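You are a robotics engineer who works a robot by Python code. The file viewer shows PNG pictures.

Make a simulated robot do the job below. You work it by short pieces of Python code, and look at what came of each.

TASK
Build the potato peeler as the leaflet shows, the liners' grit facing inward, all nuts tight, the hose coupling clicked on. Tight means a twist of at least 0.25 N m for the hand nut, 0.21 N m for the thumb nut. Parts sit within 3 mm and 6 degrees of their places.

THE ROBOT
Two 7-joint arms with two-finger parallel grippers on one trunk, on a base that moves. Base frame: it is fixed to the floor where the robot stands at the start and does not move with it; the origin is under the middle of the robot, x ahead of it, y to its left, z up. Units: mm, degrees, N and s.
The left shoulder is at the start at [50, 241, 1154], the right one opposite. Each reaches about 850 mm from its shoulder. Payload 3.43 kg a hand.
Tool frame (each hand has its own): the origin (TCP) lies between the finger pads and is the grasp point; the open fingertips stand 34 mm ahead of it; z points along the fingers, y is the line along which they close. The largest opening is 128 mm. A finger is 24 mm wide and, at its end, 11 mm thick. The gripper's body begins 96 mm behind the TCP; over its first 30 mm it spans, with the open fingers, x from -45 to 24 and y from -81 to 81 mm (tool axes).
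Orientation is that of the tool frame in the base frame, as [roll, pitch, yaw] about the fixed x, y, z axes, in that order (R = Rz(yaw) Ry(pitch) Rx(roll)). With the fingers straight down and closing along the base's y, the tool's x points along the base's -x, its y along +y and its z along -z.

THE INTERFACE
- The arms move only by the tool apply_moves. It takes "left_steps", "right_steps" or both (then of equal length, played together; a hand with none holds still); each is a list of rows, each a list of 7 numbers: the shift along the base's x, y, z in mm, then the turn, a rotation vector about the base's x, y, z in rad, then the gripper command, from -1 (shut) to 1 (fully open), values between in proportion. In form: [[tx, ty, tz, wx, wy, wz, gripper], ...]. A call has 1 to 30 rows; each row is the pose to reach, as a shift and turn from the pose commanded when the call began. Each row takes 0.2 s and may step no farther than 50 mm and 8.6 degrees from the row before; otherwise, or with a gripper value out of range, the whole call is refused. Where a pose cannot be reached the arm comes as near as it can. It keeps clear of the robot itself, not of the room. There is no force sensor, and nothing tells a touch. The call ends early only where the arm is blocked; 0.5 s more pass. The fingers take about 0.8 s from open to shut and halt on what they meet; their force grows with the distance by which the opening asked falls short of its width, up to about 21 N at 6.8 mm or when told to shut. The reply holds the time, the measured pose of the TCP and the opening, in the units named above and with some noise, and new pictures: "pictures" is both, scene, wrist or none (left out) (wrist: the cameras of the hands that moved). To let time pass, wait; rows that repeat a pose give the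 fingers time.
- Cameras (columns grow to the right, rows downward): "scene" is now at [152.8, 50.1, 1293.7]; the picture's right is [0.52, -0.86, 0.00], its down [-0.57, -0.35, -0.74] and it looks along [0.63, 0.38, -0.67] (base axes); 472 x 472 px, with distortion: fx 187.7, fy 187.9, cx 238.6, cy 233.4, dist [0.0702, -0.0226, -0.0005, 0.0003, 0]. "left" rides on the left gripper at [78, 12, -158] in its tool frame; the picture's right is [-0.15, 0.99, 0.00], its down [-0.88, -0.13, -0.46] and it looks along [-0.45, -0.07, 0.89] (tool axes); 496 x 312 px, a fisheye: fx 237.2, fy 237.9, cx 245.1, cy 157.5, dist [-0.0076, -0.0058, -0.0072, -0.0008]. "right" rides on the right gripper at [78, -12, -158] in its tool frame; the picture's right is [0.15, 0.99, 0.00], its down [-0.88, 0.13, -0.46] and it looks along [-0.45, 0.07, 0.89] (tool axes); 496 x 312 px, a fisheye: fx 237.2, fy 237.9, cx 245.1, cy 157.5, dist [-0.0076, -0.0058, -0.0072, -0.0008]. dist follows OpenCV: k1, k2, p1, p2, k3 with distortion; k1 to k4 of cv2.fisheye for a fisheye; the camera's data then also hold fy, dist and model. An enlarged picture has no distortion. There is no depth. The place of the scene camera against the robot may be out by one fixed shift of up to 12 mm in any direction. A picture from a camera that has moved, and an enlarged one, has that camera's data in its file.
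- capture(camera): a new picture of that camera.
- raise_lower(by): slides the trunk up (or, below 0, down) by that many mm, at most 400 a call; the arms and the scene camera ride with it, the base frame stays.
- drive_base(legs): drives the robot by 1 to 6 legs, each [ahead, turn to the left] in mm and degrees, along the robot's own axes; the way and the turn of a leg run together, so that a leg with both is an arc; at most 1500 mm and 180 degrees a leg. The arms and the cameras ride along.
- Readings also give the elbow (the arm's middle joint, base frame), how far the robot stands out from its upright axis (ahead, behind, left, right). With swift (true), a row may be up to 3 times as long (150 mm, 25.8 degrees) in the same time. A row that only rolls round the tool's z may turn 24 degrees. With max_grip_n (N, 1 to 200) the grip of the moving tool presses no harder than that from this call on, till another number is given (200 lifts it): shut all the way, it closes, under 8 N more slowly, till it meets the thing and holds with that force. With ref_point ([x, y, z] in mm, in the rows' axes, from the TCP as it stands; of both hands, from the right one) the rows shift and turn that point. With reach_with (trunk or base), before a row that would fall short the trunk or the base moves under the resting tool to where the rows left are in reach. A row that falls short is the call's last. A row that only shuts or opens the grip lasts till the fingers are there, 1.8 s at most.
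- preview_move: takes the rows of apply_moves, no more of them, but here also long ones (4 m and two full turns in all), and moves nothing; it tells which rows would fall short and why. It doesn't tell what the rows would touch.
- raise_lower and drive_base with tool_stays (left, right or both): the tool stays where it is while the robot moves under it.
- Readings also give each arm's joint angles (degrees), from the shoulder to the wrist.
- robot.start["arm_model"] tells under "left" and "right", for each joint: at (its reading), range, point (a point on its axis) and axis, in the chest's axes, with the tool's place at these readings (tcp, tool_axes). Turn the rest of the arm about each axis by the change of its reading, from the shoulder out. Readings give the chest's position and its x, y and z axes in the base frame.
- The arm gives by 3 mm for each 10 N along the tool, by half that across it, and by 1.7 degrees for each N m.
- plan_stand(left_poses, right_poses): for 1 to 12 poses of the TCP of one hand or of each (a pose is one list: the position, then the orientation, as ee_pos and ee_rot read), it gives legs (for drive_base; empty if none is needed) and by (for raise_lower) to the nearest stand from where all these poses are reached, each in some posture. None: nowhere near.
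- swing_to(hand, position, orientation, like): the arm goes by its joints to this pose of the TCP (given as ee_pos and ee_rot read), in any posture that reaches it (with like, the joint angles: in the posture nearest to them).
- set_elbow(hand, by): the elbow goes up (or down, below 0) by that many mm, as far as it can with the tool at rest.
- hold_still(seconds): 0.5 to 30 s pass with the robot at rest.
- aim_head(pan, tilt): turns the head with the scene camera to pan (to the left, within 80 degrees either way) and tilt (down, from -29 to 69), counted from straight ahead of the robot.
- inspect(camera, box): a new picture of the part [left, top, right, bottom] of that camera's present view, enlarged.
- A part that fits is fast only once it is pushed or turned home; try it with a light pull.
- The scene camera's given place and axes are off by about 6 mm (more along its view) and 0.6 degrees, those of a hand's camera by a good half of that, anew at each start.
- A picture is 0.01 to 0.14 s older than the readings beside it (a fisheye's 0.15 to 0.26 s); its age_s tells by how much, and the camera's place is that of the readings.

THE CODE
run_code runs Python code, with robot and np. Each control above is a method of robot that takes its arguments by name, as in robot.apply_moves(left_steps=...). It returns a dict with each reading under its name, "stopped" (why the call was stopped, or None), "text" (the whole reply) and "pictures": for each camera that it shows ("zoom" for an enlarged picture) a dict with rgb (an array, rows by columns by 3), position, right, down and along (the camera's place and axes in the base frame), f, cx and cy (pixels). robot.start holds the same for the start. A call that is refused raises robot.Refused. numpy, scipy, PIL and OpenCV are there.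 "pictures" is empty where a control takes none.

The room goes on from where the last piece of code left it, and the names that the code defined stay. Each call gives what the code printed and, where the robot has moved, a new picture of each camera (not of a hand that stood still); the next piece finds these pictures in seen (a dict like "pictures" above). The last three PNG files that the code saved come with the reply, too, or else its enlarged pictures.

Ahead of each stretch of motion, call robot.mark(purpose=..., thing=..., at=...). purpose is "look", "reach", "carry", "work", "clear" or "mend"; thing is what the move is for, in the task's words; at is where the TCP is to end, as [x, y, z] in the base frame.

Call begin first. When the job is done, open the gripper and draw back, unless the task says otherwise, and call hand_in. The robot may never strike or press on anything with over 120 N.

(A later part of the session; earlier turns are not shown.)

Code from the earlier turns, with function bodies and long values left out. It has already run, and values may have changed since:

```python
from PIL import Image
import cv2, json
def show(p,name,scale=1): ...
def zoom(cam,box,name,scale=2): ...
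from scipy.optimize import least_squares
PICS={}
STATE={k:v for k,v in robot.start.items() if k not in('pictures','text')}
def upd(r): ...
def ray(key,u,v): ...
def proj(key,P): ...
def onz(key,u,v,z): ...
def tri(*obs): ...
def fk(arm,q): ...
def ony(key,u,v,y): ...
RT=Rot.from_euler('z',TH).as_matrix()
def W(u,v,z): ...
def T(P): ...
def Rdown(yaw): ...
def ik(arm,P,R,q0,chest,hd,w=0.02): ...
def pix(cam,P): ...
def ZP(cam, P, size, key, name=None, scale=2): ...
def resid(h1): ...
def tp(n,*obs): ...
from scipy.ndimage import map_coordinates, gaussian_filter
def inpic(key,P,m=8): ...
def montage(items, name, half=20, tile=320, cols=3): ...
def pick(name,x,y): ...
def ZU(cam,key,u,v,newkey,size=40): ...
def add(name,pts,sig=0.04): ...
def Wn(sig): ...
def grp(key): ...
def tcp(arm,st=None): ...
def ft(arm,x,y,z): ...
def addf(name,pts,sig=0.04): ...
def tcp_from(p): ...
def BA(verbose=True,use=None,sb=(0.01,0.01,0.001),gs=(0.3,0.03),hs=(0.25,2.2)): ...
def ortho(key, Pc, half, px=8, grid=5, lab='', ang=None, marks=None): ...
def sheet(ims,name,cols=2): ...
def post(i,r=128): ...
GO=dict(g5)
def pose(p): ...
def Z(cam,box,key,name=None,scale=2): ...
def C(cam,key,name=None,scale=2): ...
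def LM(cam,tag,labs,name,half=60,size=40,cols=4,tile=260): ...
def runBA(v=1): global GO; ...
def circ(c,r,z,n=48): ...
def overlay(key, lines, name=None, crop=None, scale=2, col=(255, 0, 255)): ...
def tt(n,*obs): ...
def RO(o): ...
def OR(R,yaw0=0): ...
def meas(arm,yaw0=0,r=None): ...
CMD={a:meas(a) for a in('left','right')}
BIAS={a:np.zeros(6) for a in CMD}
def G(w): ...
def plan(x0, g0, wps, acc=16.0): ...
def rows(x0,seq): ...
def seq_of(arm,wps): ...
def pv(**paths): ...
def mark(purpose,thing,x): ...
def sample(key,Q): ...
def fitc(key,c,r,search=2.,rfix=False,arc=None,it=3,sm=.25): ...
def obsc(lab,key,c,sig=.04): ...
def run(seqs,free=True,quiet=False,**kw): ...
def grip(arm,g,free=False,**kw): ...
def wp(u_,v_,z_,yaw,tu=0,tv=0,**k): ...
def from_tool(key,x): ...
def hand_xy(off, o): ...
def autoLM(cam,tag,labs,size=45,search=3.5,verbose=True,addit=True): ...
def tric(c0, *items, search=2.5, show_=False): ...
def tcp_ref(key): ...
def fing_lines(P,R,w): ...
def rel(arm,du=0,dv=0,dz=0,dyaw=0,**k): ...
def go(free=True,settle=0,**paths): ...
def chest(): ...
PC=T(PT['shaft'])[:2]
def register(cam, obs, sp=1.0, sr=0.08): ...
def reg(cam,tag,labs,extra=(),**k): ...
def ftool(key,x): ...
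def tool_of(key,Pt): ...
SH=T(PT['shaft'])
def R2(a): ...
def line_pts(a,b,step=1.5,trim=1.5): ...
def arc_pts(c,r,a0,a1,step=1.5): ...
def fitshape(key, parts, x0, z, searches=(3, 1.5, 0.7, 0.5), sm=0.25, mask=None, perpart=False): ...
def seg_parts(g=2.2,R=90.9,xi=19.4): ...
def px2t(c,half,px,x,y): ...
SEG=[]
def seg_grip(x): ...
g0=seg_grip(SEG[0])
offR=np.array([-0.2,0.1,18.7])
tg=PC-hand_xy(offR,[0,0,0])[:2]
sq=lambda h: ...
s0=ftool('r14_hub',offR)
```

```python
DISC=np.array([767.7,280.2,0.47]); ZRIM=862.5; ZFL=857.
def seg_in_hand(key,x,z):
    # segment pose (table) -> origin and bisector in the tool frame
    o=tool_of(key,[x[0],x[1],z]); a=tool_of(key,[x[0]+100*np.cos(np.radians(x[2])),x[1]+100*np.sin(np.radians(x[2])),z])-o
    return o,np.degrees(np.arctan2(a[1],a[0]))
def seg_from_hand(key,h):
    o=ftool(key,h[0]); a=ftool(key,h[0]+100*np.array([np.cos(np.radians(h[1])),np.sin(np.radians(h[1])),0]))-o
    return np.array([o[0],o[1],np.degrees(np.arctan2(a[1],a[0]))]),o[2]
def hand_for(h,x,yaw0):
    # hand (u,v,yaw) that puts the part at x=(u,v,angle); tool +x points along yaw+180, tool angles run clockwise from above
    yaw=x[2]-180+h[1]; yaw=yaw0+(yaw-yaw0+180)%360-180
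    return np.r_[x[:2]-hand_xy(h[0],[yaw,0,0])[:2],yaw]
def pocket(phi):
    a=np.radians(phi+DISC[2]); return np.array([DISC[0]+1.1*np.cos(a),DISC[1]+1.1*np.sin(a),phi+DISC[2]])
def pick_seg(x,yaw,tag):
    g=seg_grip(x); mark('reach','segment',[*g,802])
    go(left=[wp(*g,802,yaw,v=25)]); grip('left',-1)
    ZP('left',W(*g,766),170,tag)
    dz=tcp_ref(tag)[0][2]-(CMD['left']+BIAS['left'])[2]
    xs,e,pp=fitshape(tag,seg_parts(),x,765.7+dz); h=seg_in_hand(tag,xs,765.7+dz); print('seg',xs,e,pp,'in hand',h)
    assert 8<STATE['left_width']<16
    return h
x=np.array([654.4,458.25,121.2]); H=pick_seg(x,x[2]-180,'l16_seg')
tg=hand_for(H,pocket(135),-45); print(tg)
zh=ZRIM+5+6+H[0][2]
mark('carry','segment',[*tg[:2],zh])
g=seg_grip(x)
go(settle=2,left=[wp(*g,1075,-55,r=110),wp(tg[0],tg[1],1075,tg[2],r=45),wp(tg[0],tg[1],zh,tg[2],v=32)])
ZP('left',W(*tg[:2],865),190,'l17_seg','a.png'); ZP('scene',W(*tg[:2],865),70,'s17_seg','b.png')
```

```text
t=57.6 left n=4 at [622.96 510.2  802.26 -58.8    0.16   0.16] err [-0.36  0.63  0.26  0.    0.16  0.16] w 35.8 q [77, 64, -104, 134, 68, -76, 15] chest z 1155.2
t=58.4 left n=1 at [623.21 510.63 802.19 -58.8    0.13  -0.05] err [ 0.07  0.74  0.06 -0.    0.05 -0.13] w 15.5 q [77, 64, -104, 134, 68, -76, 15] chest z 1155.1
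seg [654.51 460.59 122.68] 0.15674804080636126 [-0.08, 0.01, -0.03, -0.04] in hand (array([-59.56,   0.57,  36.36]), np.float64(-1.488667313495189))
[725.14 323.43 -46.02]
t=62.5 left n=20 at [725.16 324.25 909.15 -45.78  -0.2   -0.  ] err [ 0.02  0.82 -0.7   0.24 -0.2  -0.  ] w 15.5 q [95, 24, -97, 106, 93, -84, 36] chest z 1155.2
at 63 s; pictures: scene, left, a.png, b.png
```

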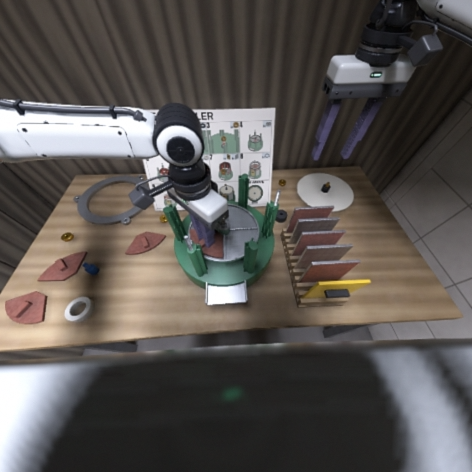

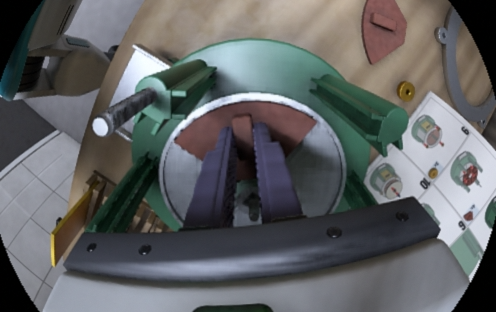

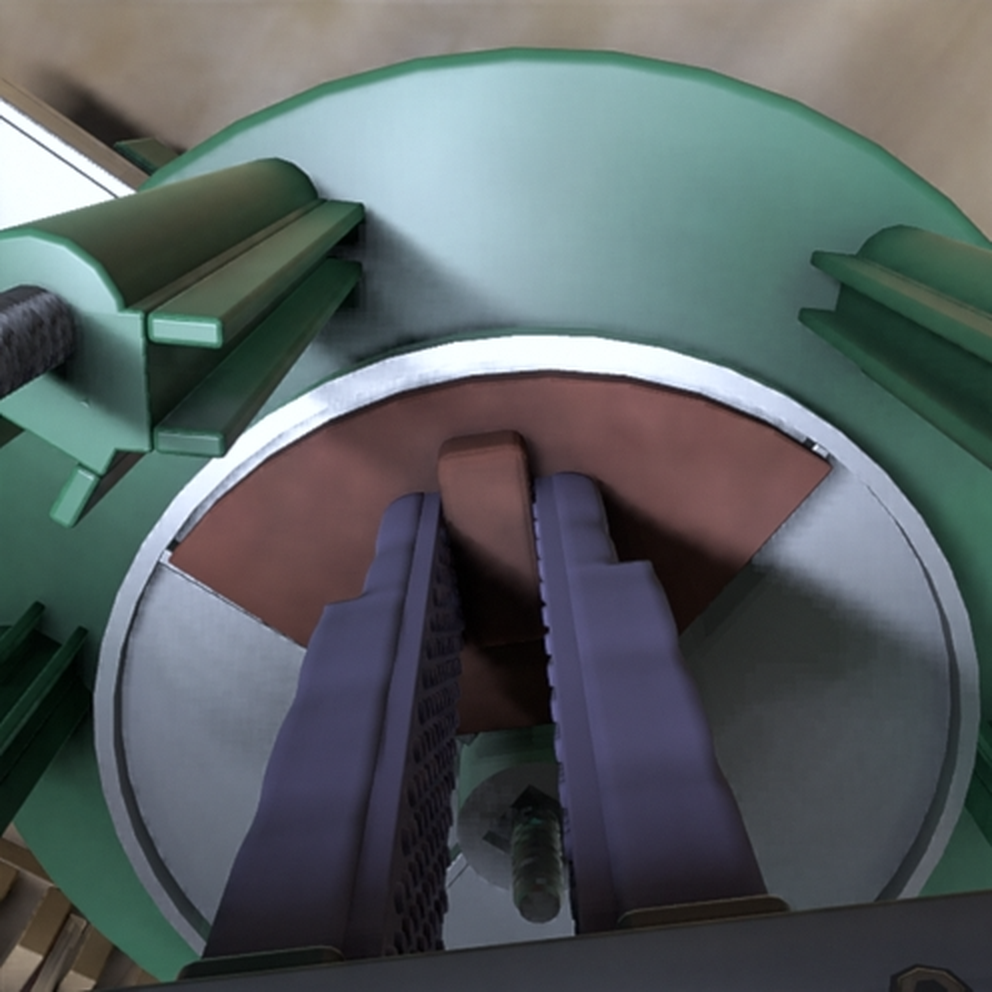

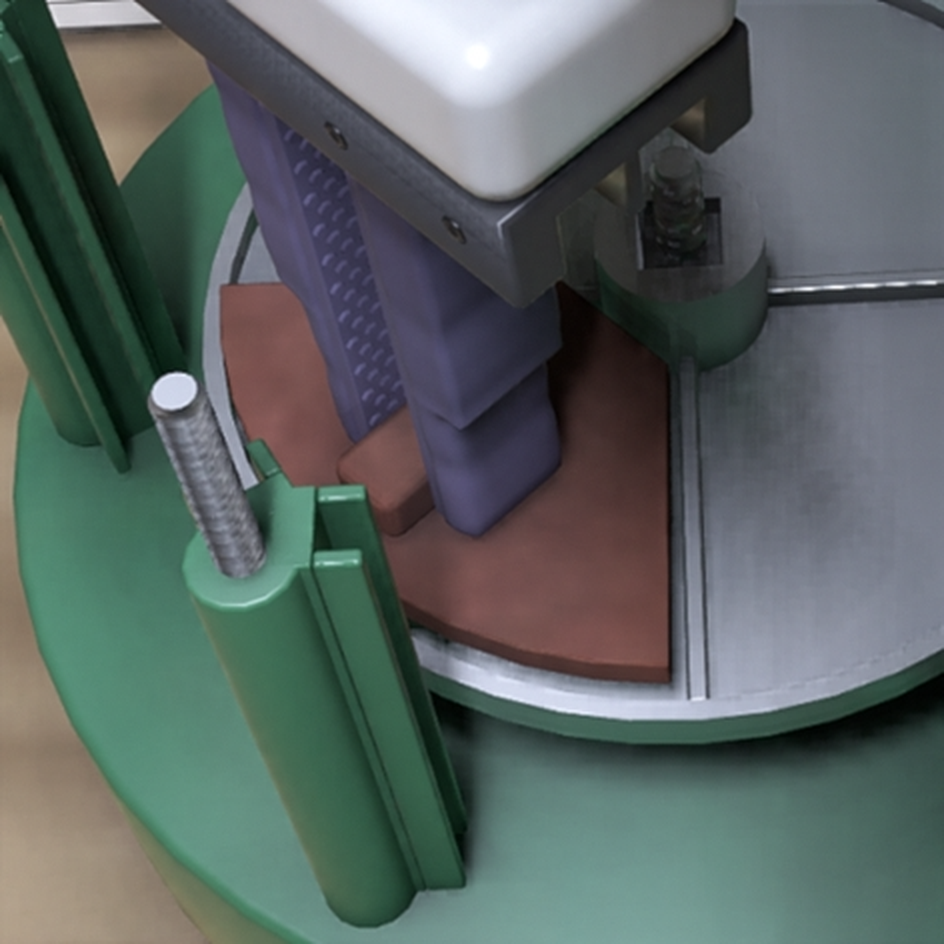

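```python
def shape_lines(parts,x,z): return [np.c_[p[0]@R2(x[2]).T+x[:2],np.full(len(p[0]),z)] for p in parts]
def fmask(key,w,hand=None):
    # hides what the fingers of the hand cover in this picture
    P,R=tcp_ref(hand or key); p=PICS[key]; m=np.zeros(p['rgb'].shape[:2],np.uint8)
    boxes=[[(x,sy*y,z) for x in(-13,13) for y,z in((w/2-1,35),(w/2+12,35),(w/2-1,-96),(w/2+24,-96),(w/2+18,5))] for sy in(-1,1)]+[[(x,y,z) for x in(-46,25) for y in(-82,82) for z in(-95,-125)]]
    for b in boxes:
        uv=proj(p,P+np.array(b,float)@R.T)/p['scale']; cv2.fillConvexPoly(m,cv2.convexHull(np.clip(uv,-5000,5000).astype(np.int32)),1)
    m=cv2.dilate(m,np.ones((7,7),np.uint8))
    def f(Q,zz):
        uv=np.rint(proj(p,np.c_[Q,zz]@RT.T)/p['scale']).astype(int); return 1.-m[uv[:,1].clip(0,m.shape[0]-1),uv[:,0].clip(0,m.shape[1]-1)]
    return f
def seg_check(tag,H,phi,stag=None):
    mk=fmask(tag,STATE['left_width']); GO.pop(grp(tag),None)
    # the rim's size in the picture gives the camera's height; use the commanded height as the prior
    dz=(CMD['left']+BIAS['left'])[2]-tcp_ref(tag)[0][2]; GO[grp(tag)]=np.array([0,0,0,0,0,dz*.7])
    rim=[arc_pts((0,0),97.3,a,a+60) for a in range(0,360,60)]
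    xd,e,pp=fitshape(tag,rim,DISC*[1,1,0],ZRIM,searches=(2.2,1.2,.7,.5),mask=mk); print(' rim',xd[:2],e,pp)
    x0,z=seg_from_hand(tag,H); xs,e,pp=fitshape(tag,seg_parts(),x0,z,searches=(1.5,1,.6,.4),mask=mk); print(' seg',xs,'pred',x0,z,e,pp)
    pk=pocket(phi); pk[:2]+=xd[:2]-DISC[:2]
    g=lambda x:x[:2]+60*np.array([np.cos(np.radians(x[2])),np.sin(np.radians(x[2]))])
    d=np.r_[g(pk)-g(xs),(pk[2]-xs[2]+180)%360-180]; print(' wrist: correction',d)
    overlay(tag,shape_lines(seg_parts(),xs,z)+shape_lines(rim,xd,ZRIM),'a.png')
    if stag:
        mk=fmask(stag,STATE['left_width'],tag)
        x2,e,pp=fitshape(stag,seg_parts(),xs-np.r_[xd[:2]-DISC[:2],0],z,searches=(1.5,1,.6,.4),mask=mk); pk=pocket(phi); print(' scene: correction',np.r_[g(pk)-g(x2),(pk[2]-x2[2]+180)%360-180],e,pp)
        overlay(stag,shape_lines(seg_parts(),x2,z)+shape_lines(rim,DISC,ZRIM),'b.png')
    return d,z
d,z=seg_check('l17_seg',H,135,'s17_seg')
```

```text
rim [767.74 278.94] 0.10512686904968258 [0.81, 0.29, -0.06, 0.07, None, None]
 seg [767.06 281.45 135.22] pred [767.23 281.59 135.63] 873.3790915081506 0.15098714973570698 [-0.11, -0.03, 0.0, 0.1]
 wrist: correction [-0.29 -1.93  0.25]
 scene: correction [-0.86 -0.97  1.01] 0.08076038282024348 [0.3, -0.0, 0.0, 0.33]
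at 63 s; pictures: a.png, b.png
```

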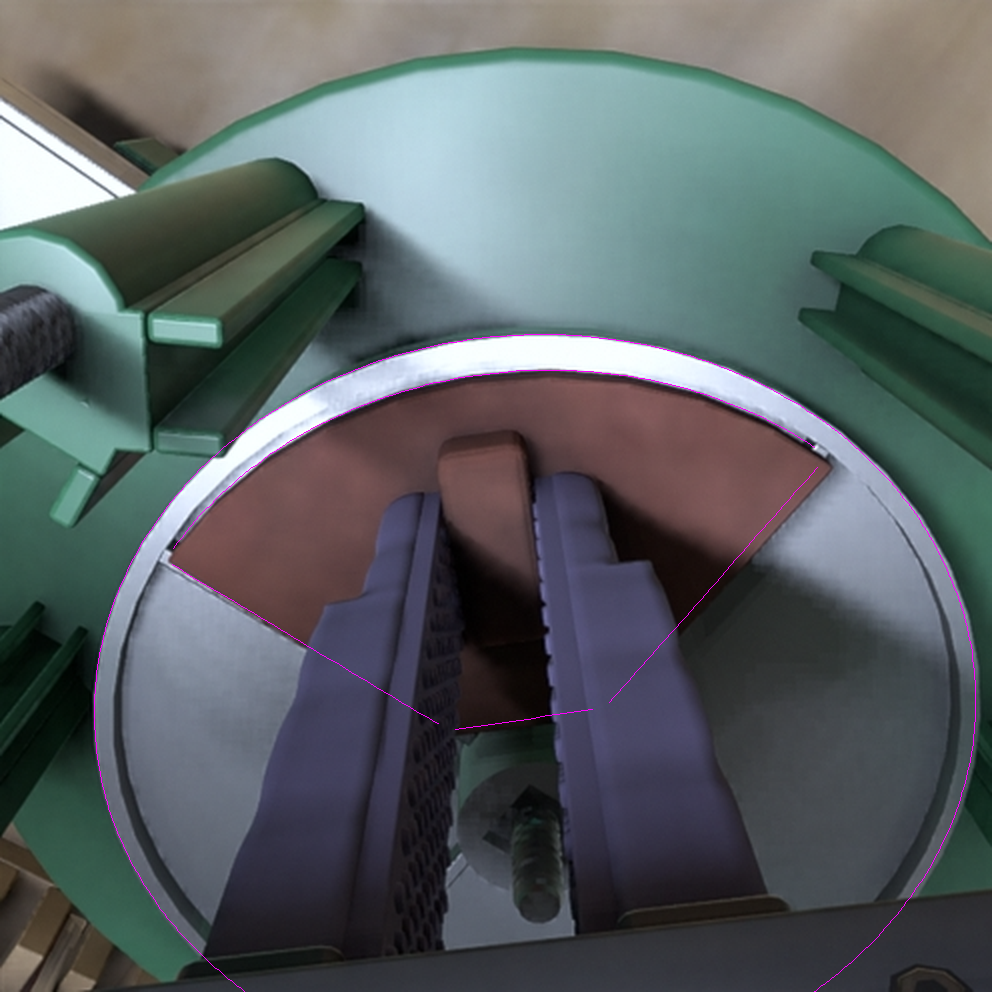

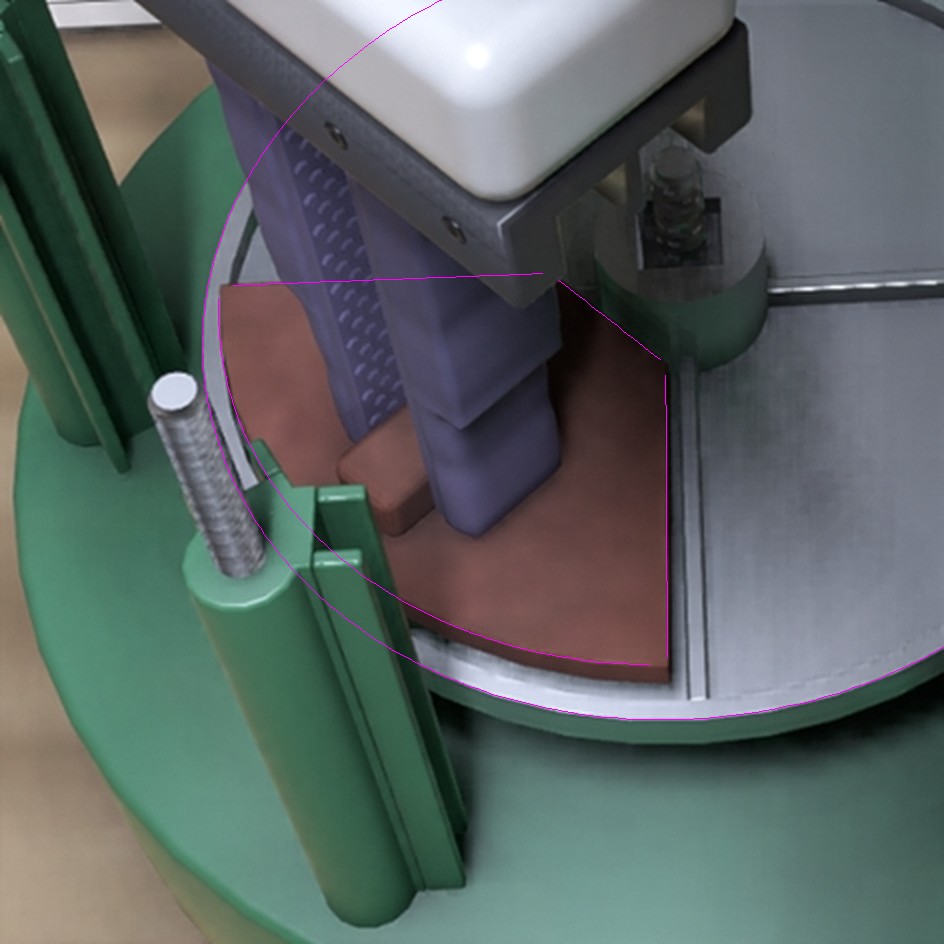

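```python
def redness(I): return ((I[...,0]-I[...,1])/(I[...,0]+I[...,1]+12))[...,None]*200
def fitsil(keys,parts,x0,th,chan=redness,masks=None,searches=(3,1.5,.8,.5),zsig=2.,sign=-1,sm=.25):
    # silhouette of a level prism, top at x0[3], thickness th ; x0=(u,v,angle,z)
    Pm=np.concatenate([p[0] for p in parts]); Nm=np.concatenate([p[1] for p in parts]); idx=np.concatenate([[i]*len(p[0]) for i,p in enumerate(parts)]); x=np.array(x0,float)
    for s in searches:
        AA=[];EE=[];WW=[];II=[]
        for j,key in enumerate(keys):
            Rm=R2(x[2]); Q=Pm@Rm.T+x[:2]; N=Nm@Rm.T; c=T(pose(PICS[key])[0]); face=((c[:2]-Q)*N).sum(1)>0; zz=x[3]-th*face
            t=np.arange(-s-.6,s+.601,.05)
            I=chan(sample(key,np.concatenate([Q[:,None]+N[:,None]*t[None,:,None],np.broadcast_to(zz[:,None,None],(len(Q),len(t),1))],-1)))
            g=np.gradient(gaussian_filter(I,(0,sm/.05,0)),axis=1); g=np.maximum(sign*g[...,0],0) if sign else np.linalg.norm(g,axis=2); g[:,np.abs(t)>s]=0
            e=t[g.argmax(1)]; gm=g.max(1); w=np.minimum(gm/np.percentile(gm,70),1)
            p=PICS[key]; uv=proj(p,np.c_[Q,zz]@RT.T)/p['scale']; w*=(uv.min(1)>3)&(uv[:,0]<p['rgb'].shape[1]-3)&(uv[:,1]<p['rgb'].shape[0]-3)
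            if masks and masks[j]: w*=masks[j](Q,zz)
            rr=Q-x[:2]; AA.append(np.c_[N,np.radians(1)*(rr[:,0]*N[:,1]-rr[:,1]*N[:,0]),((Q-c[:2])*N).sum(1)/(c[2]-zz)]); EE.append(e); WW.append(w); II.append(idx+j*len(parts))
        A,e,w,ii=map(np.concatenate,(AA,EE,WW,II)); fs=max(.1,s*.15)
        sol=least_squares(lambda d:np.r_[w*(A@d-e),(x[3]+d[3]-x0[3])/zsig*.3],np.zeros(4),loss='cauchy',f_scale=fs); x+=sol.x; res=e-A@sol.x
    pp=[float(np.round(np.median(res[(ii==i)&(w>.3)]),2)) if ((ii==i)&(w>.3)).any() else None for i in range(len(parts)*len(keys))]
    return x,float(np.median(np.abs(res[w>.3]))),pp
for i in range(4):
    print(i,fitsil([f'l1_seg{i}',f's1_seg{i}'],seg_parts(),[*SEG[i],765.7],6))
x0,z=seg_from_hand('l17_seg',H)
mk=[fmask('l17_seg',15.5),fmask('s17_seg',15.5,'l17_seg')]
print(fitsil(['l17_seg'],seg_parts(),[*x0,z],6,masks=mk[:1]))
print(fitsil(['s17_seg'],seg_parts(),[*x0,z],6,masks=mk[1:]))
print(fitsil(['l16_seg'],seg_parts(),[654.5,459,121.5,765.7],6,masks=[fmask('l16_seg',15.5)]))
print(fitsil(['l15_seg'],seg_parts(),[654.5,459,121.5,765.7],6,masks=[fmask('l15_seg',36)]))
a,b=T(onz('l17_seg',171,560,z)),T(onz('l17_seg',831,465,z)); print(a,b,np.linalg.norm(a-b))
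a,b=T(onz('s17_seg',668,666,z)),T(onz('s17_seg',221,285,z)); print(a,b,np.linalg.norm(a-b))
rim=[arc_pts((0,0),97.3,a,a+60) for a in range(0,360,60)]
print(fitsil(['l17_seg'],rim,[767.7,279,0,ZRIM],0,chan=lambda I:I,sign=0,masks=mk[:1],searches=(1.5,.8,.5)))
print(fitsil(['s15_disc'],rim,[767.7,280,0,ZRIM],0,chan=lambda I:I,sign=0,searches=(1.5,.8,.5)))
```

```text
0 (array([654.75, 458.62, 120.77, 766.52]), 0.14460996352426797, [0.45, -0.09, -0.06, 0.07, -0.06, 0.23, 0.4, 0.06])
1 (array([674.43, 757.98, 154.77, 767.  ]), 0.10409094278392277, [0.4, 0.05, 0.0, 0.08, 0.06, 0.45, 0.05, -0.1])
2 (array([686.57, 702.53,  42.35, 766.6 ]), 0.17640904484894554, [0.05, 0.45, -0.0, -0.0, 0.06, 0.44, 0.1, 0.36])
3 (array([ 852.47,  563.39, -151.45,  766.34]), 0.17463001071901918, [0.12, 0.07, 0.42, 0.44, 0.03, 0.42, 0.15, -0.0])
(array([767.86, 279.91, 134.15, 873.2 ]), 0.0895707157949333, [-0.03, 0.01, -0.0, 0.06])
(array([766.21, 280.77, 134.37, 874.43]), 0.0529365063648068, [0.26, 0.0, -0.0, 0.03])
(array([654.69, 459.28, 121.25, 766.46]), 0.09937916952349882, [0.1, 0.0, 0.01, -0.15])
(array([654.51, 457.28, 120.52, 766.95]), 0.09441820774859633, [0.12, 0.01, 0.05, -0.09])
[677.04 284.08 873.38] [766.2  371.51 873.38] 124.87541520614636
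[675.9  284.16 873.38] [765.9  371.85 873.38] 125.65731571804402
(array([767.82, 279.26,  -0.  , 863.71]), 0.04997336922286392, [0.0, 0.0, 0.0, -0.0, None, None])
(array([767.65, 280.34,   0.  , 862.82]), 0.0912177969515528, [0.04, -0.01, -0.0, 0.01, 0.01, -0.04])
at 63 s; pictures: none, as the robot has not moved
```

```python
DISC=np.array([767.65,280.3,0.47]); ZRIM=862.8
def gpt(x): return x[:2]+60*np.array([np.cos(np.radians(x[2])),np.sin(np.radians(x[2]))])
def seg_check(tag,H,phi,ret=False):
    GO.pop(grp(tag),None); mk=[fmask(tag,STATE['left_width'])]
    xd,e,pp=fitsil([tag],rim,[*DISC[:2],0,ZRIM],0,chan=lambda I:I,sign=0,masks=mk,searches=(2.5,1.5,.8,.5)); print(' rim',xd,round(e,2),pp)
    x0,z=seg_from_hand(tag,H); xs,e,pp=fitsil([tag],seg_parts(),[*x0,z],6,masks=mk,searches=(1.5,.8,.5)); print(' seg',xs,'pred',x0,round(z,1),round(e,2),pp)
    pk=pocket(phi); pk[:2]+=xd[:2]-DISC[:2]
    d=np.r_[gpt(pk)-gpt(xs),(pk[2]-xs[2]+180)%360-180,xs[3]-xd[3]]; print(' correction',d[:3],'top above rim',round(d[3],2))
    return d
def set_seg(d,dz):
    mark('carry','segment',(CMD['left']+BIAS['left'])[:3]+[d[0],d[1],dz])
    a=CMD['left']+[d[0],d[1],dz*.25,d[2],0,0]; b=CMD['left']+[d[0],d[1],dz*.7,d[2],0,0]; c=CMD['left']+[d[0],d[1],dz,d[2],0,0]
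    run({'left':[(x,-1.) for x in(a,b,c,c)]},free=False)
H=(np.array([-60.,0,35.6]),0.)
set_seg([-1.6,-.8,1.25],-9.8)
ZP('left',W(*tg[:2],865),190,'l18_seg','a.png'); ZP('scene',W(*tg[:2],865),70,'s18_seg','b.png')
d=seg_check('l18_seg',H,135)
```

```text
t=63.4 left n=4 at [723.3  323.53 900.21 -44.78  -0.16  -0.15] err [-0.25  0.49  0.51 -0.13 -0.06 -0.15] w 15.5 q [94, 24, -98, 106, 92, -83, 38] chest z 1155.2
 rim [767.53 279.27  -1.   863.45] 0.05 [0.05, -0.04, 0.0, -0.05, None, None]
 seg [766.73 279.64 134.99 864.55] pred [765.94 281.12 135.15] 865.8 0.17 [0.02, -0.0, 0.01, -0.25]
 correction [-0.33  0.05  0.48] top above rim 1.1
at 63 s; pictures: scene, left, a.png, b.png
```

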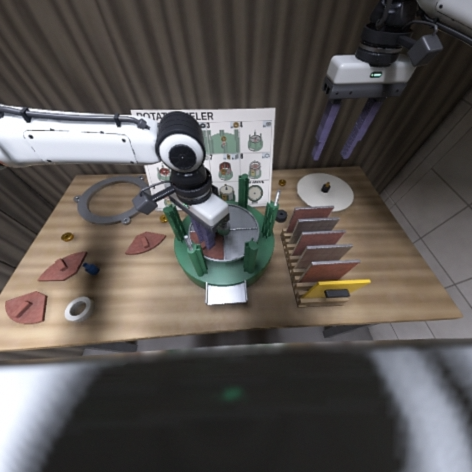

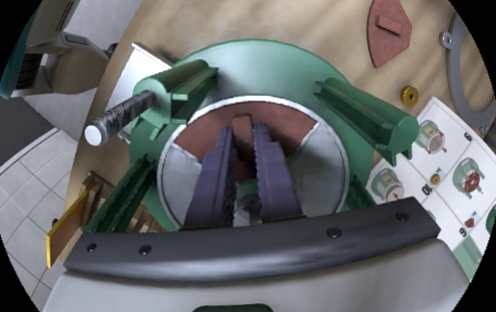

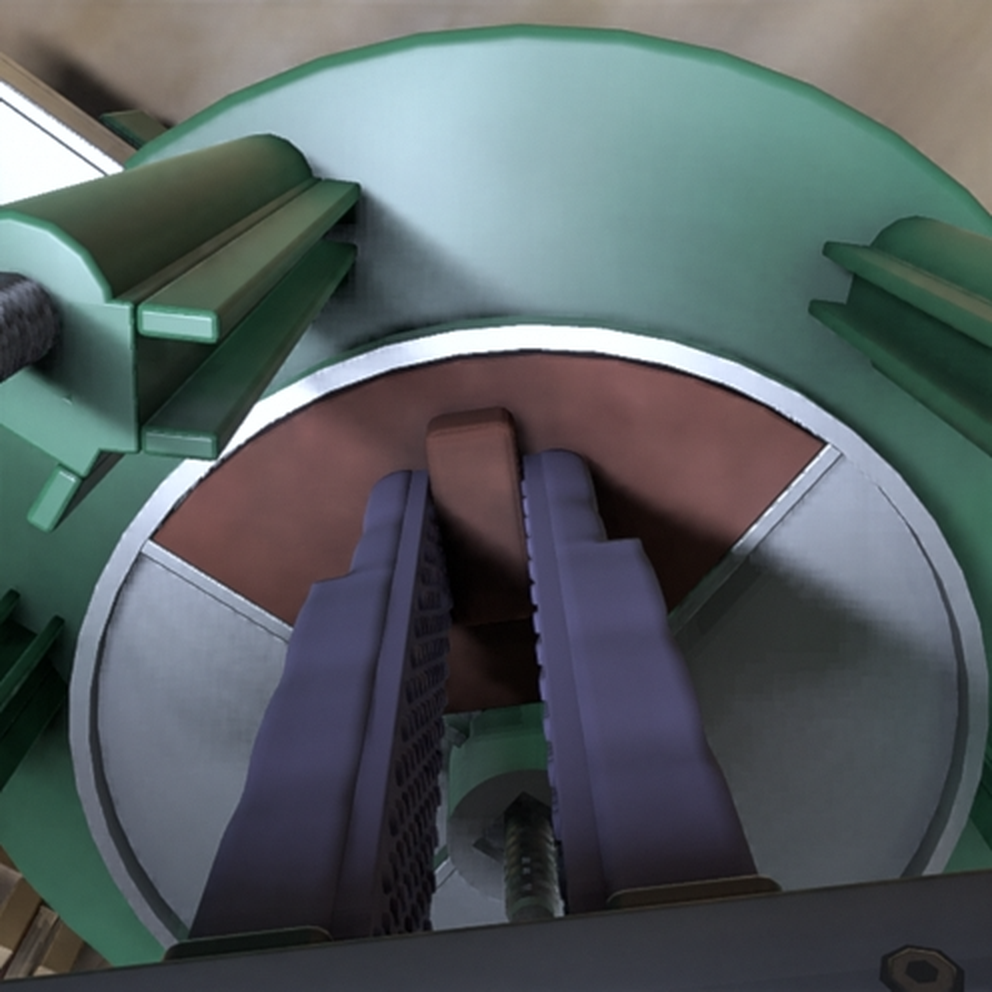

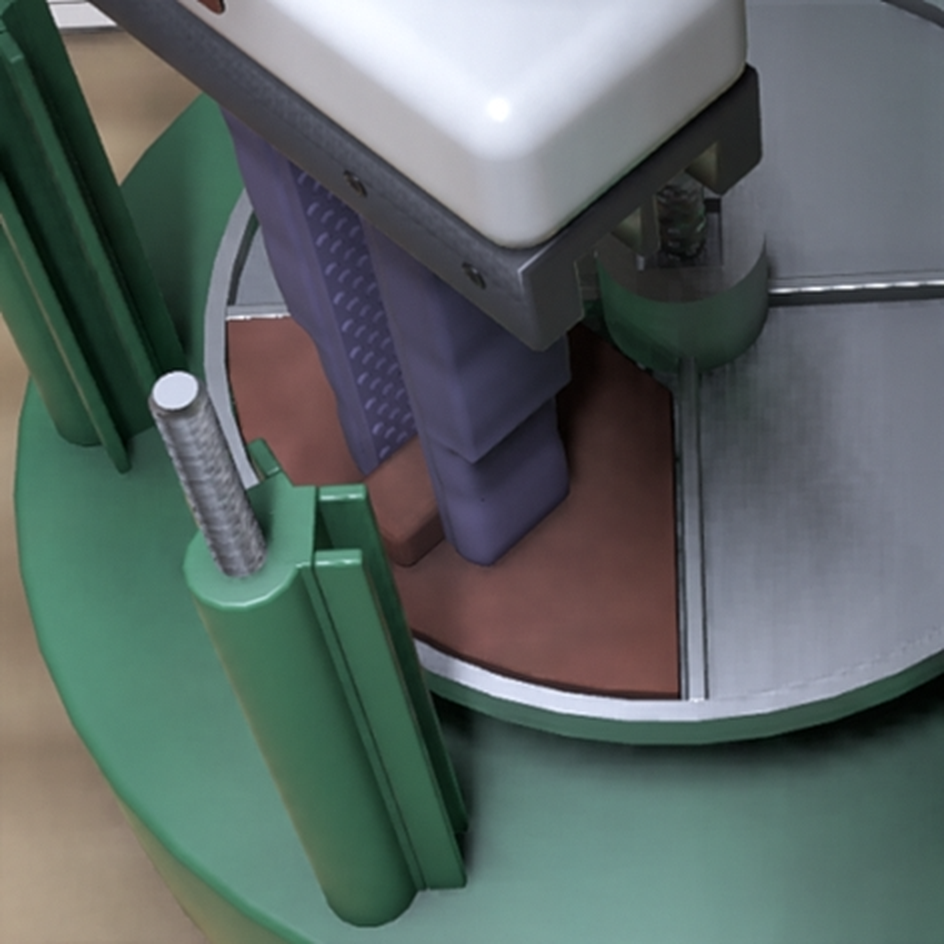

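```python
SEG=[np.array(s) for s in([654.75,458.6,120.8],[674.4,758.0,154.8],[686.6,702.5,42.35],[852.5,563.4,-151.45])]
def here(arm): return CMD[arm]+BIAS[arm]
def next_seg(i,yaw,phi,yawp,n):
    global H,tg
    x=SEG[i]; g=gpt(x); c=here('left')
    mark('clear','segment',[c[0],c[1],1050]); grip('left',G(34),quiet=True)
    mark('reach','segment',[*g,802.5])
    go(left=[wp(c[0],c[1],1075,c[3],r=60),wp(*g,1030,yaw,r=110),wp(*g,802.5,yaw,v=40)])
    ZP('scene',W(*PC,865),90,f's{n}_disc','c.png')
    grip('left',-1,quiet=True); tag=f'l{n}_seg'; ZP('left',W(*g,766),180,tag); print('width',STATE['left_width'])
    assert 12<STATE['left_width']<18
    xs,e,pp=fitsil([tag],seg_parts(),[*x,766.5],6,masks=[fmask(tag,STATE['left_width'])]); H=seg_in_hand(tag,xs[:3],xs[3]); print('seg',xs,round(e,2),pp,'in hand',H)
    tg=hand_for(H,pocket(phi),yawp); zh=ZRIM+4+6+H[0][2]
    mark('carry','segment',[*tg[:2],zh])
    go(settle=2,left=[wp(*g,1060,yaw+(tg[2]-yaw)*.2,r=120),wp(tg[0],tg[1],1078,tg[2],r=45),wp(tg[0],tg[1],zh,tg[2],v=32)])
    ZP('left',W(*tg[:2],865),190,f'l{n+1}_seg','a.png'); ZP('scene',W(*tg[:2],865),70,f's{n+1}_seg','b.png')
    return seg_check(f'l{n+1}_seg',H,phi)
d=next_seg(1,-25.2,225,45,19)
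```

```text
t=68.9 left n=22 at [620.06 784.89 801.13 -25.54   0.17  -0.08] err [-0.05  1.34 -1.37 -0.34  0.17 -0.08] w 34.3 q [92, 100, -114, 110, 82, -70, -13] chest z 1155.0
width 15.3
seg [675.53 757.63 154.22 767.06] 0.09 [0.02, 0.0, 0.0, -0.14] in hand (array([-60.24,  -0.24,  35.43]), np.float64(0.1567073180047927))
t=75.2 left n=27 at [725.65 236.02 907.93  45.65  -0.02  -0.16] err [ 1.07 -0.61 -0.29  0.03 -0.02 -0.16] w 15.3 q [99, 7, -102, 93, 99, -79, 131] chest z 1154.9
 rim [769.09 280.08   1.   861.29] 0.05 [None, -0.08, 0.0, 0.0, -0.0, 0.04]
 seg [ 769.12  279.85 -134.17  871.4 ] pred [ 768.97  279.65 -134.45] 871.7 0.1 [0.05, 0.0, 0.07, -0.21]
 correction [-1.08 -0.29 -0.36] top above rim 10.11
at 75 s; pictures: scene, left, c.png, a.png, b.png
```

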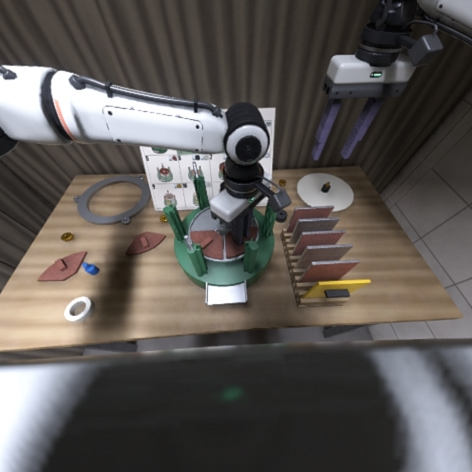

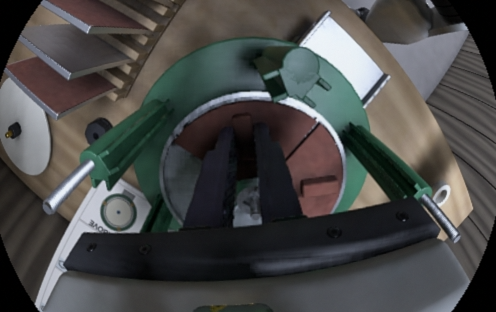

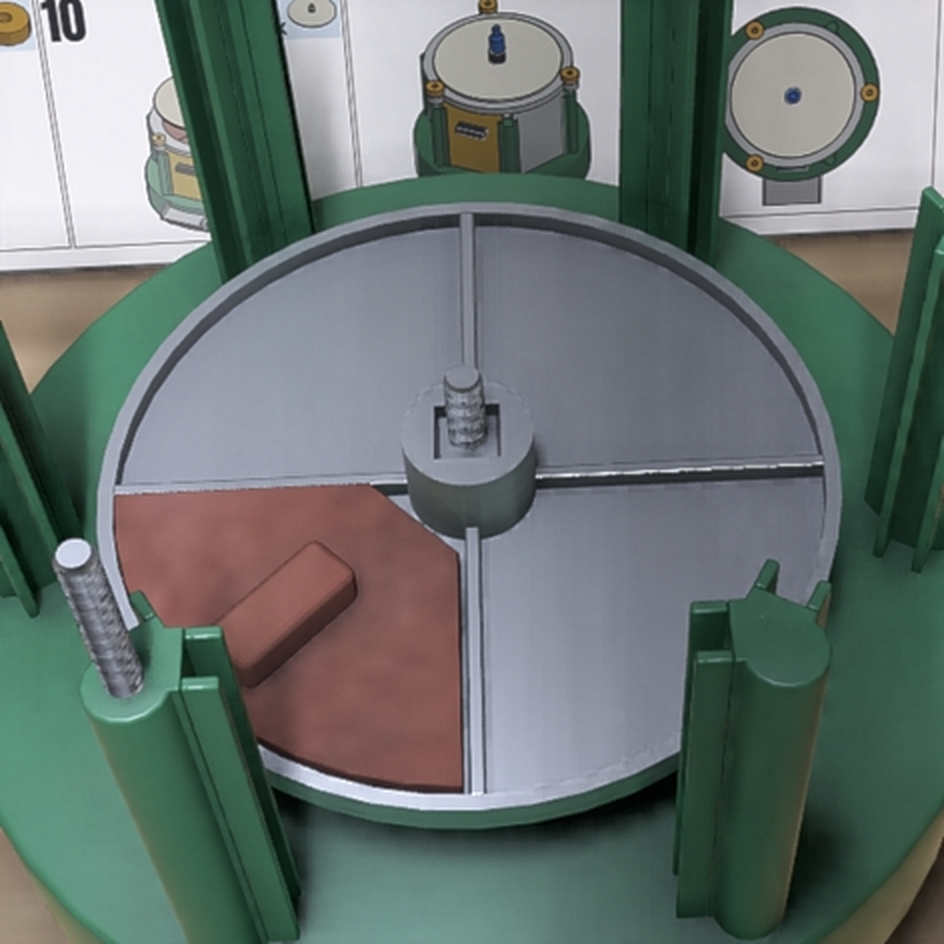

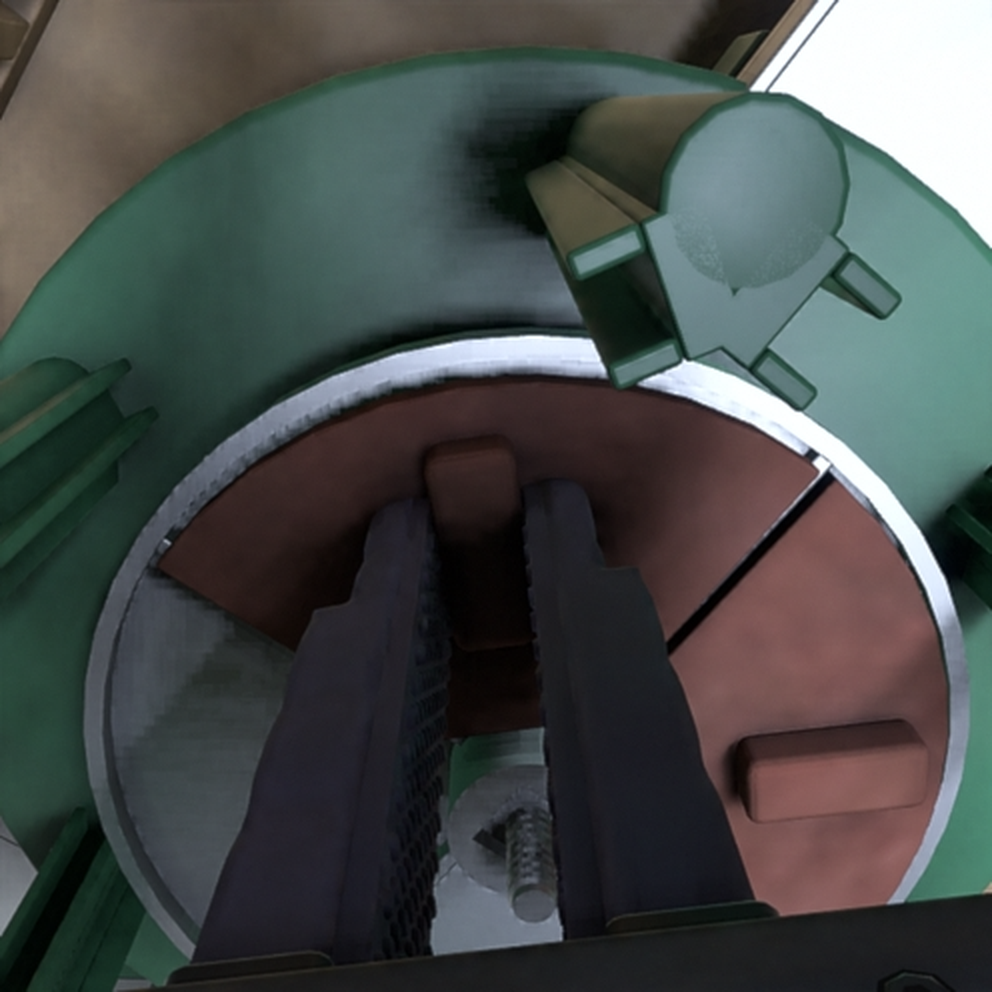

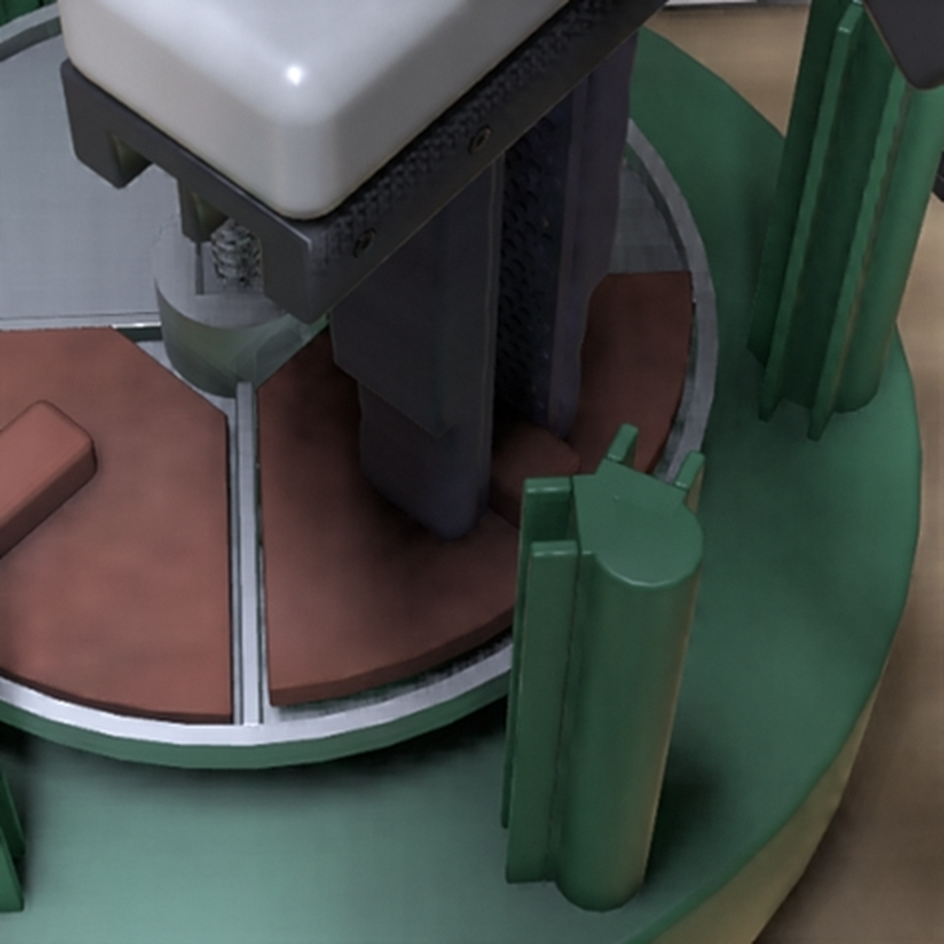

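```python
def ribs(which,hw=1.75):
    out=[]
    for a in which:
        Rm=R2(a)
        for s in(-1,1):
            p,n=line_pts((24,s*hw),(90,s*hw),1.); out.append((p@Rm.T,n@Rm.T))
    return out
def disc_pose(key,which=(0,180)):
    xd,e,pp=fitsil([key],rim,[*DISC[:2],0,ZRIM],0,chan=lambda I:I,sign=0,searches=(1.5,.8,.5),zsig=.05)
    best=None
    for a0 in np.arange(-3,3.1,.1):
        P_=np.concatenate([p[0] for p in ribs(which,0.)])@R2(a0).T+xd[:2]; n=R2(a0)@np.array([0,1.]); t=np.arange(-4,4.01,.1)
        I=sample(key,np.concatenate([P_[:,None]+n*t[None,:,None],np.full((len(P_),len(t),1),ZRIM-.5)],-1)).mean(-1); sc=np.square(np.diff(I.mean(0))).sum()
        if best is None or sc>best[0]: best=(sc,a0)
    return np.array([xd[0],xd[1],best[1]])
print(disc_pose('s15_disc'),disc_pose('s19_disc'))
DISC=disc_pose('s19_disc')
print(fitshape('s19_disc',[seg_parts()[i] for i in(0,2,3)],pocket(135),864.5,searches=(1.5,.8,.5)),pocket(135))
ZP('scene',W(680,285,863),25,'t1'); ZP('left',W(762,365,863),50,'t2'); ZP('left',W(678,283,863),50,'t3')
sheet([Image.fromarray(PICS[k_]['rgb']) for k_ in('t1','t2','t3')],'a.png',2)
d=seg_check('l20_seg',H,225)
```

```text
[767.65 280.35   0.5 ] [767.29 279.84  -0.2 ]
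(array([767.28, 280.74, 134.94]), 0.0534653773988609, [0.01, 0.0, -0.34]) [766.51 280.63 134.8 ]
 rim [769.09 280.08   1.   861.28] 0.05 [None, -0.05, 0.0, 0.0, 0.0, 0.03]
 seg [ 769.12  279.85 -134.17  871.4 ] pred [ 768.97  279.65 -134.45] 871.7 0.1 [0.05, 0.0, 0.07, -0.21]
 correction [-1.58  0.22 -1.03] top above rim 10.12
at 75 s; pictures: a.png
```

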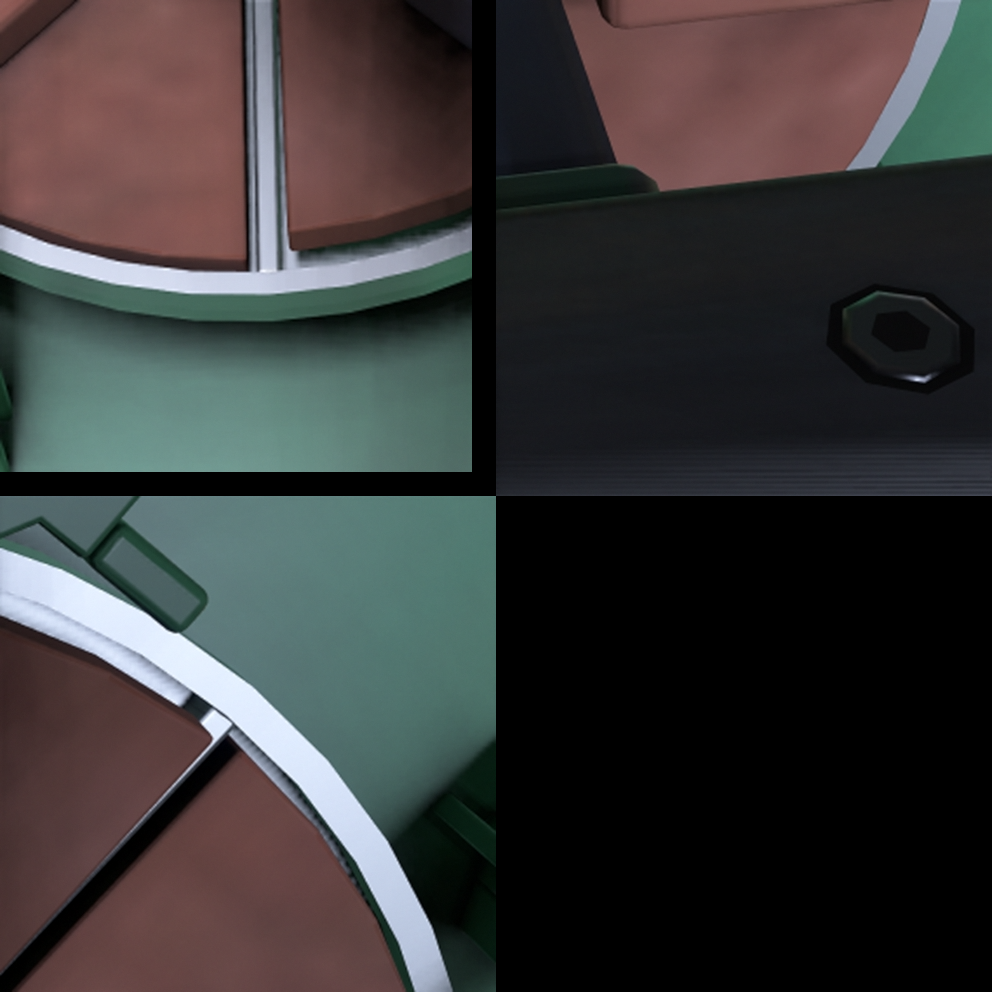

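```python
set_seg(d,-9.2)
ZP('left',W(*tg[:2],865),190,'l21_seg','a.png'); ZP('scene',W(*tg[:2],865),70,'s21_seg','b.png')
d=seg_check('l21_seg',H,225)
```

```text
t=76.1 left n=4 at [722.84 236.26 904.03  44.76   0.66  -0.46] err [-0.69 -0.28  5.15  0.15  0.67 -0.38] w 15.4 q [99, 7, -102, 94, 98, -79, 131] chest z 1154.8
 rim [767.28 279.73  -2.83 860.76] 0.12 [None, 0.06, -0.02, 0.09, -0.02, 0.53]
 seg [ 766.07  279.81 -135.63  869.09] pred [ 765.98  279.48 -135.35] 869.3 0.05 [0.0, 0.0, -0.0, -0.45]
 correction [ 0.75 -1.17  0.43] top above rim 8.32
at 76 s; pictures: scene, left, a.png, b.png
```

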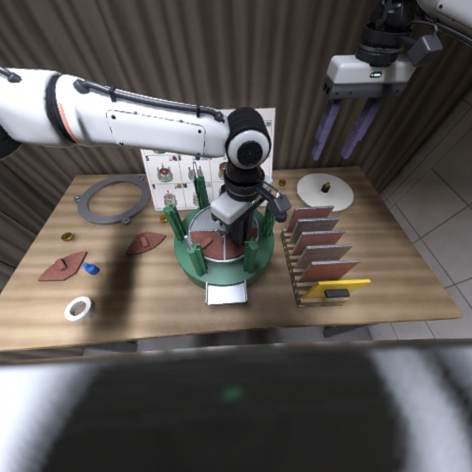

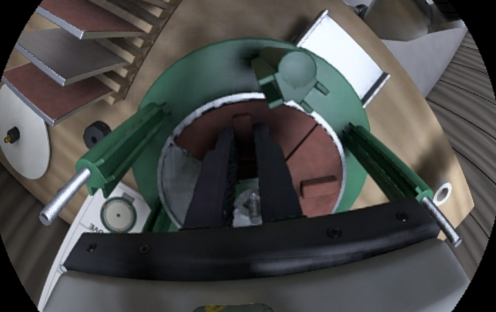

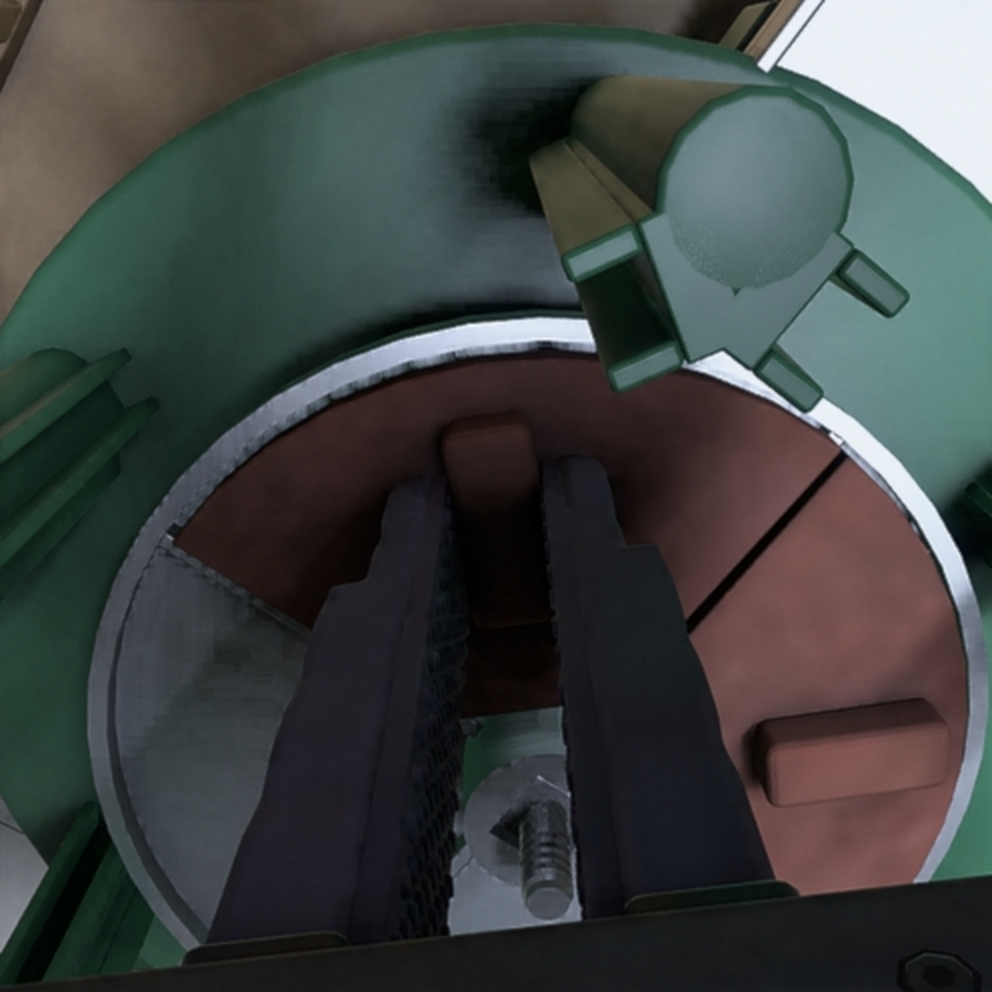

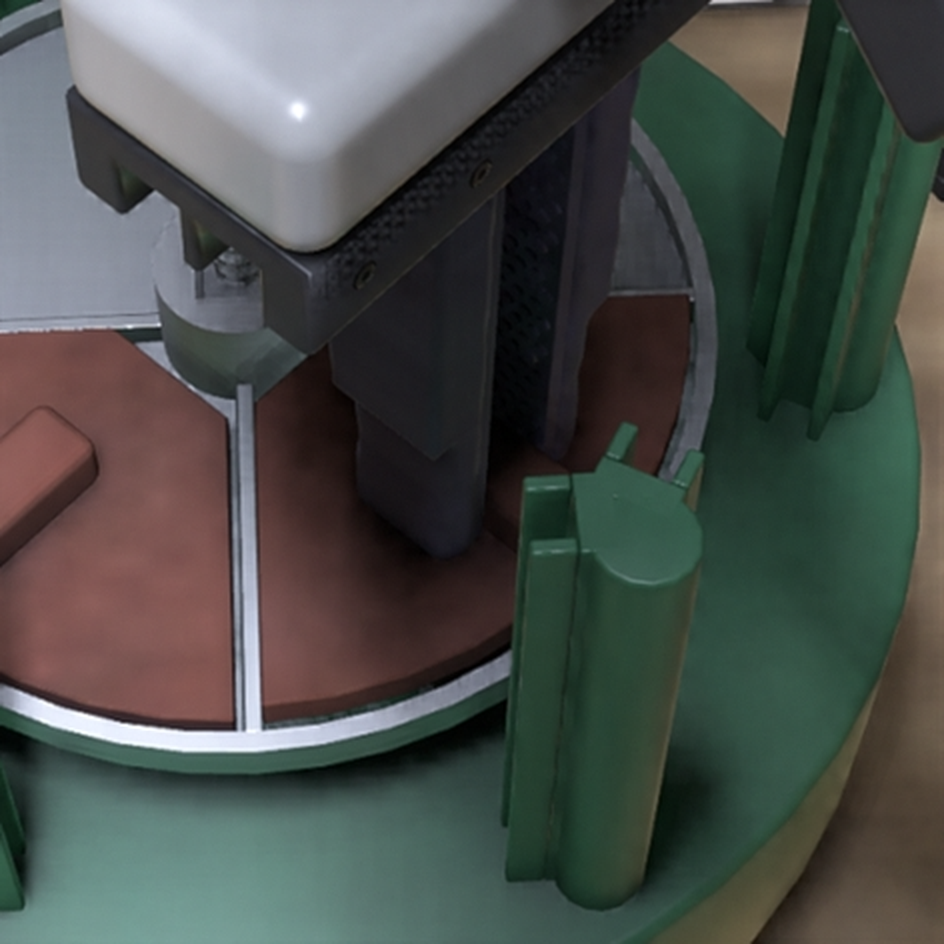

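```python
for st,wt in(('s20_seg','l20_seg'),('s21_seg','l21_seg')):
    mk=[fmask(st,15.4,wt)]; x0,z=seg_from_hand(wt,H)
    xs,e,pp=fitsil([st],seg_parts(),[*x0,z],6.5,masks=mk,searches=(2,1.2,.8,.5),zsig=.2); print(st,xs,e,pp,'g',gpt(xs),'want',gpt(pocket(225)),pocket(225))
    overlay(st,shape_lines(seg_parts(),xs,xs[3])+shape_lines(ribs((0,90,180,270),2.),DISC,ZRIM-.5)+shape_lines(rim,DISC,ZRIM),'a.png' if st=='s20_seg' else 'b.png')
ZP('scene',W(715,278,863),40,'t1','c.png')
```

```text
s20_seg [ 766.02  280.08 -134.14  874.22] 0.09364553980230089 [0.0, 0.01, 0.02, None] g [724.24 237.02] want [723.93 236.79] [766.51 279.07 224.8 ]
s21_seg [ 765.27  280.19 -135.06  869.24] 0.10671434955368167 [0.0, -0.01, -0.25, None] g [722.8  237.81] want [723.93 236.79] [766.51 279.07 224.8 ]
at 76 s; pictures: a.png, b.png, c.png
```

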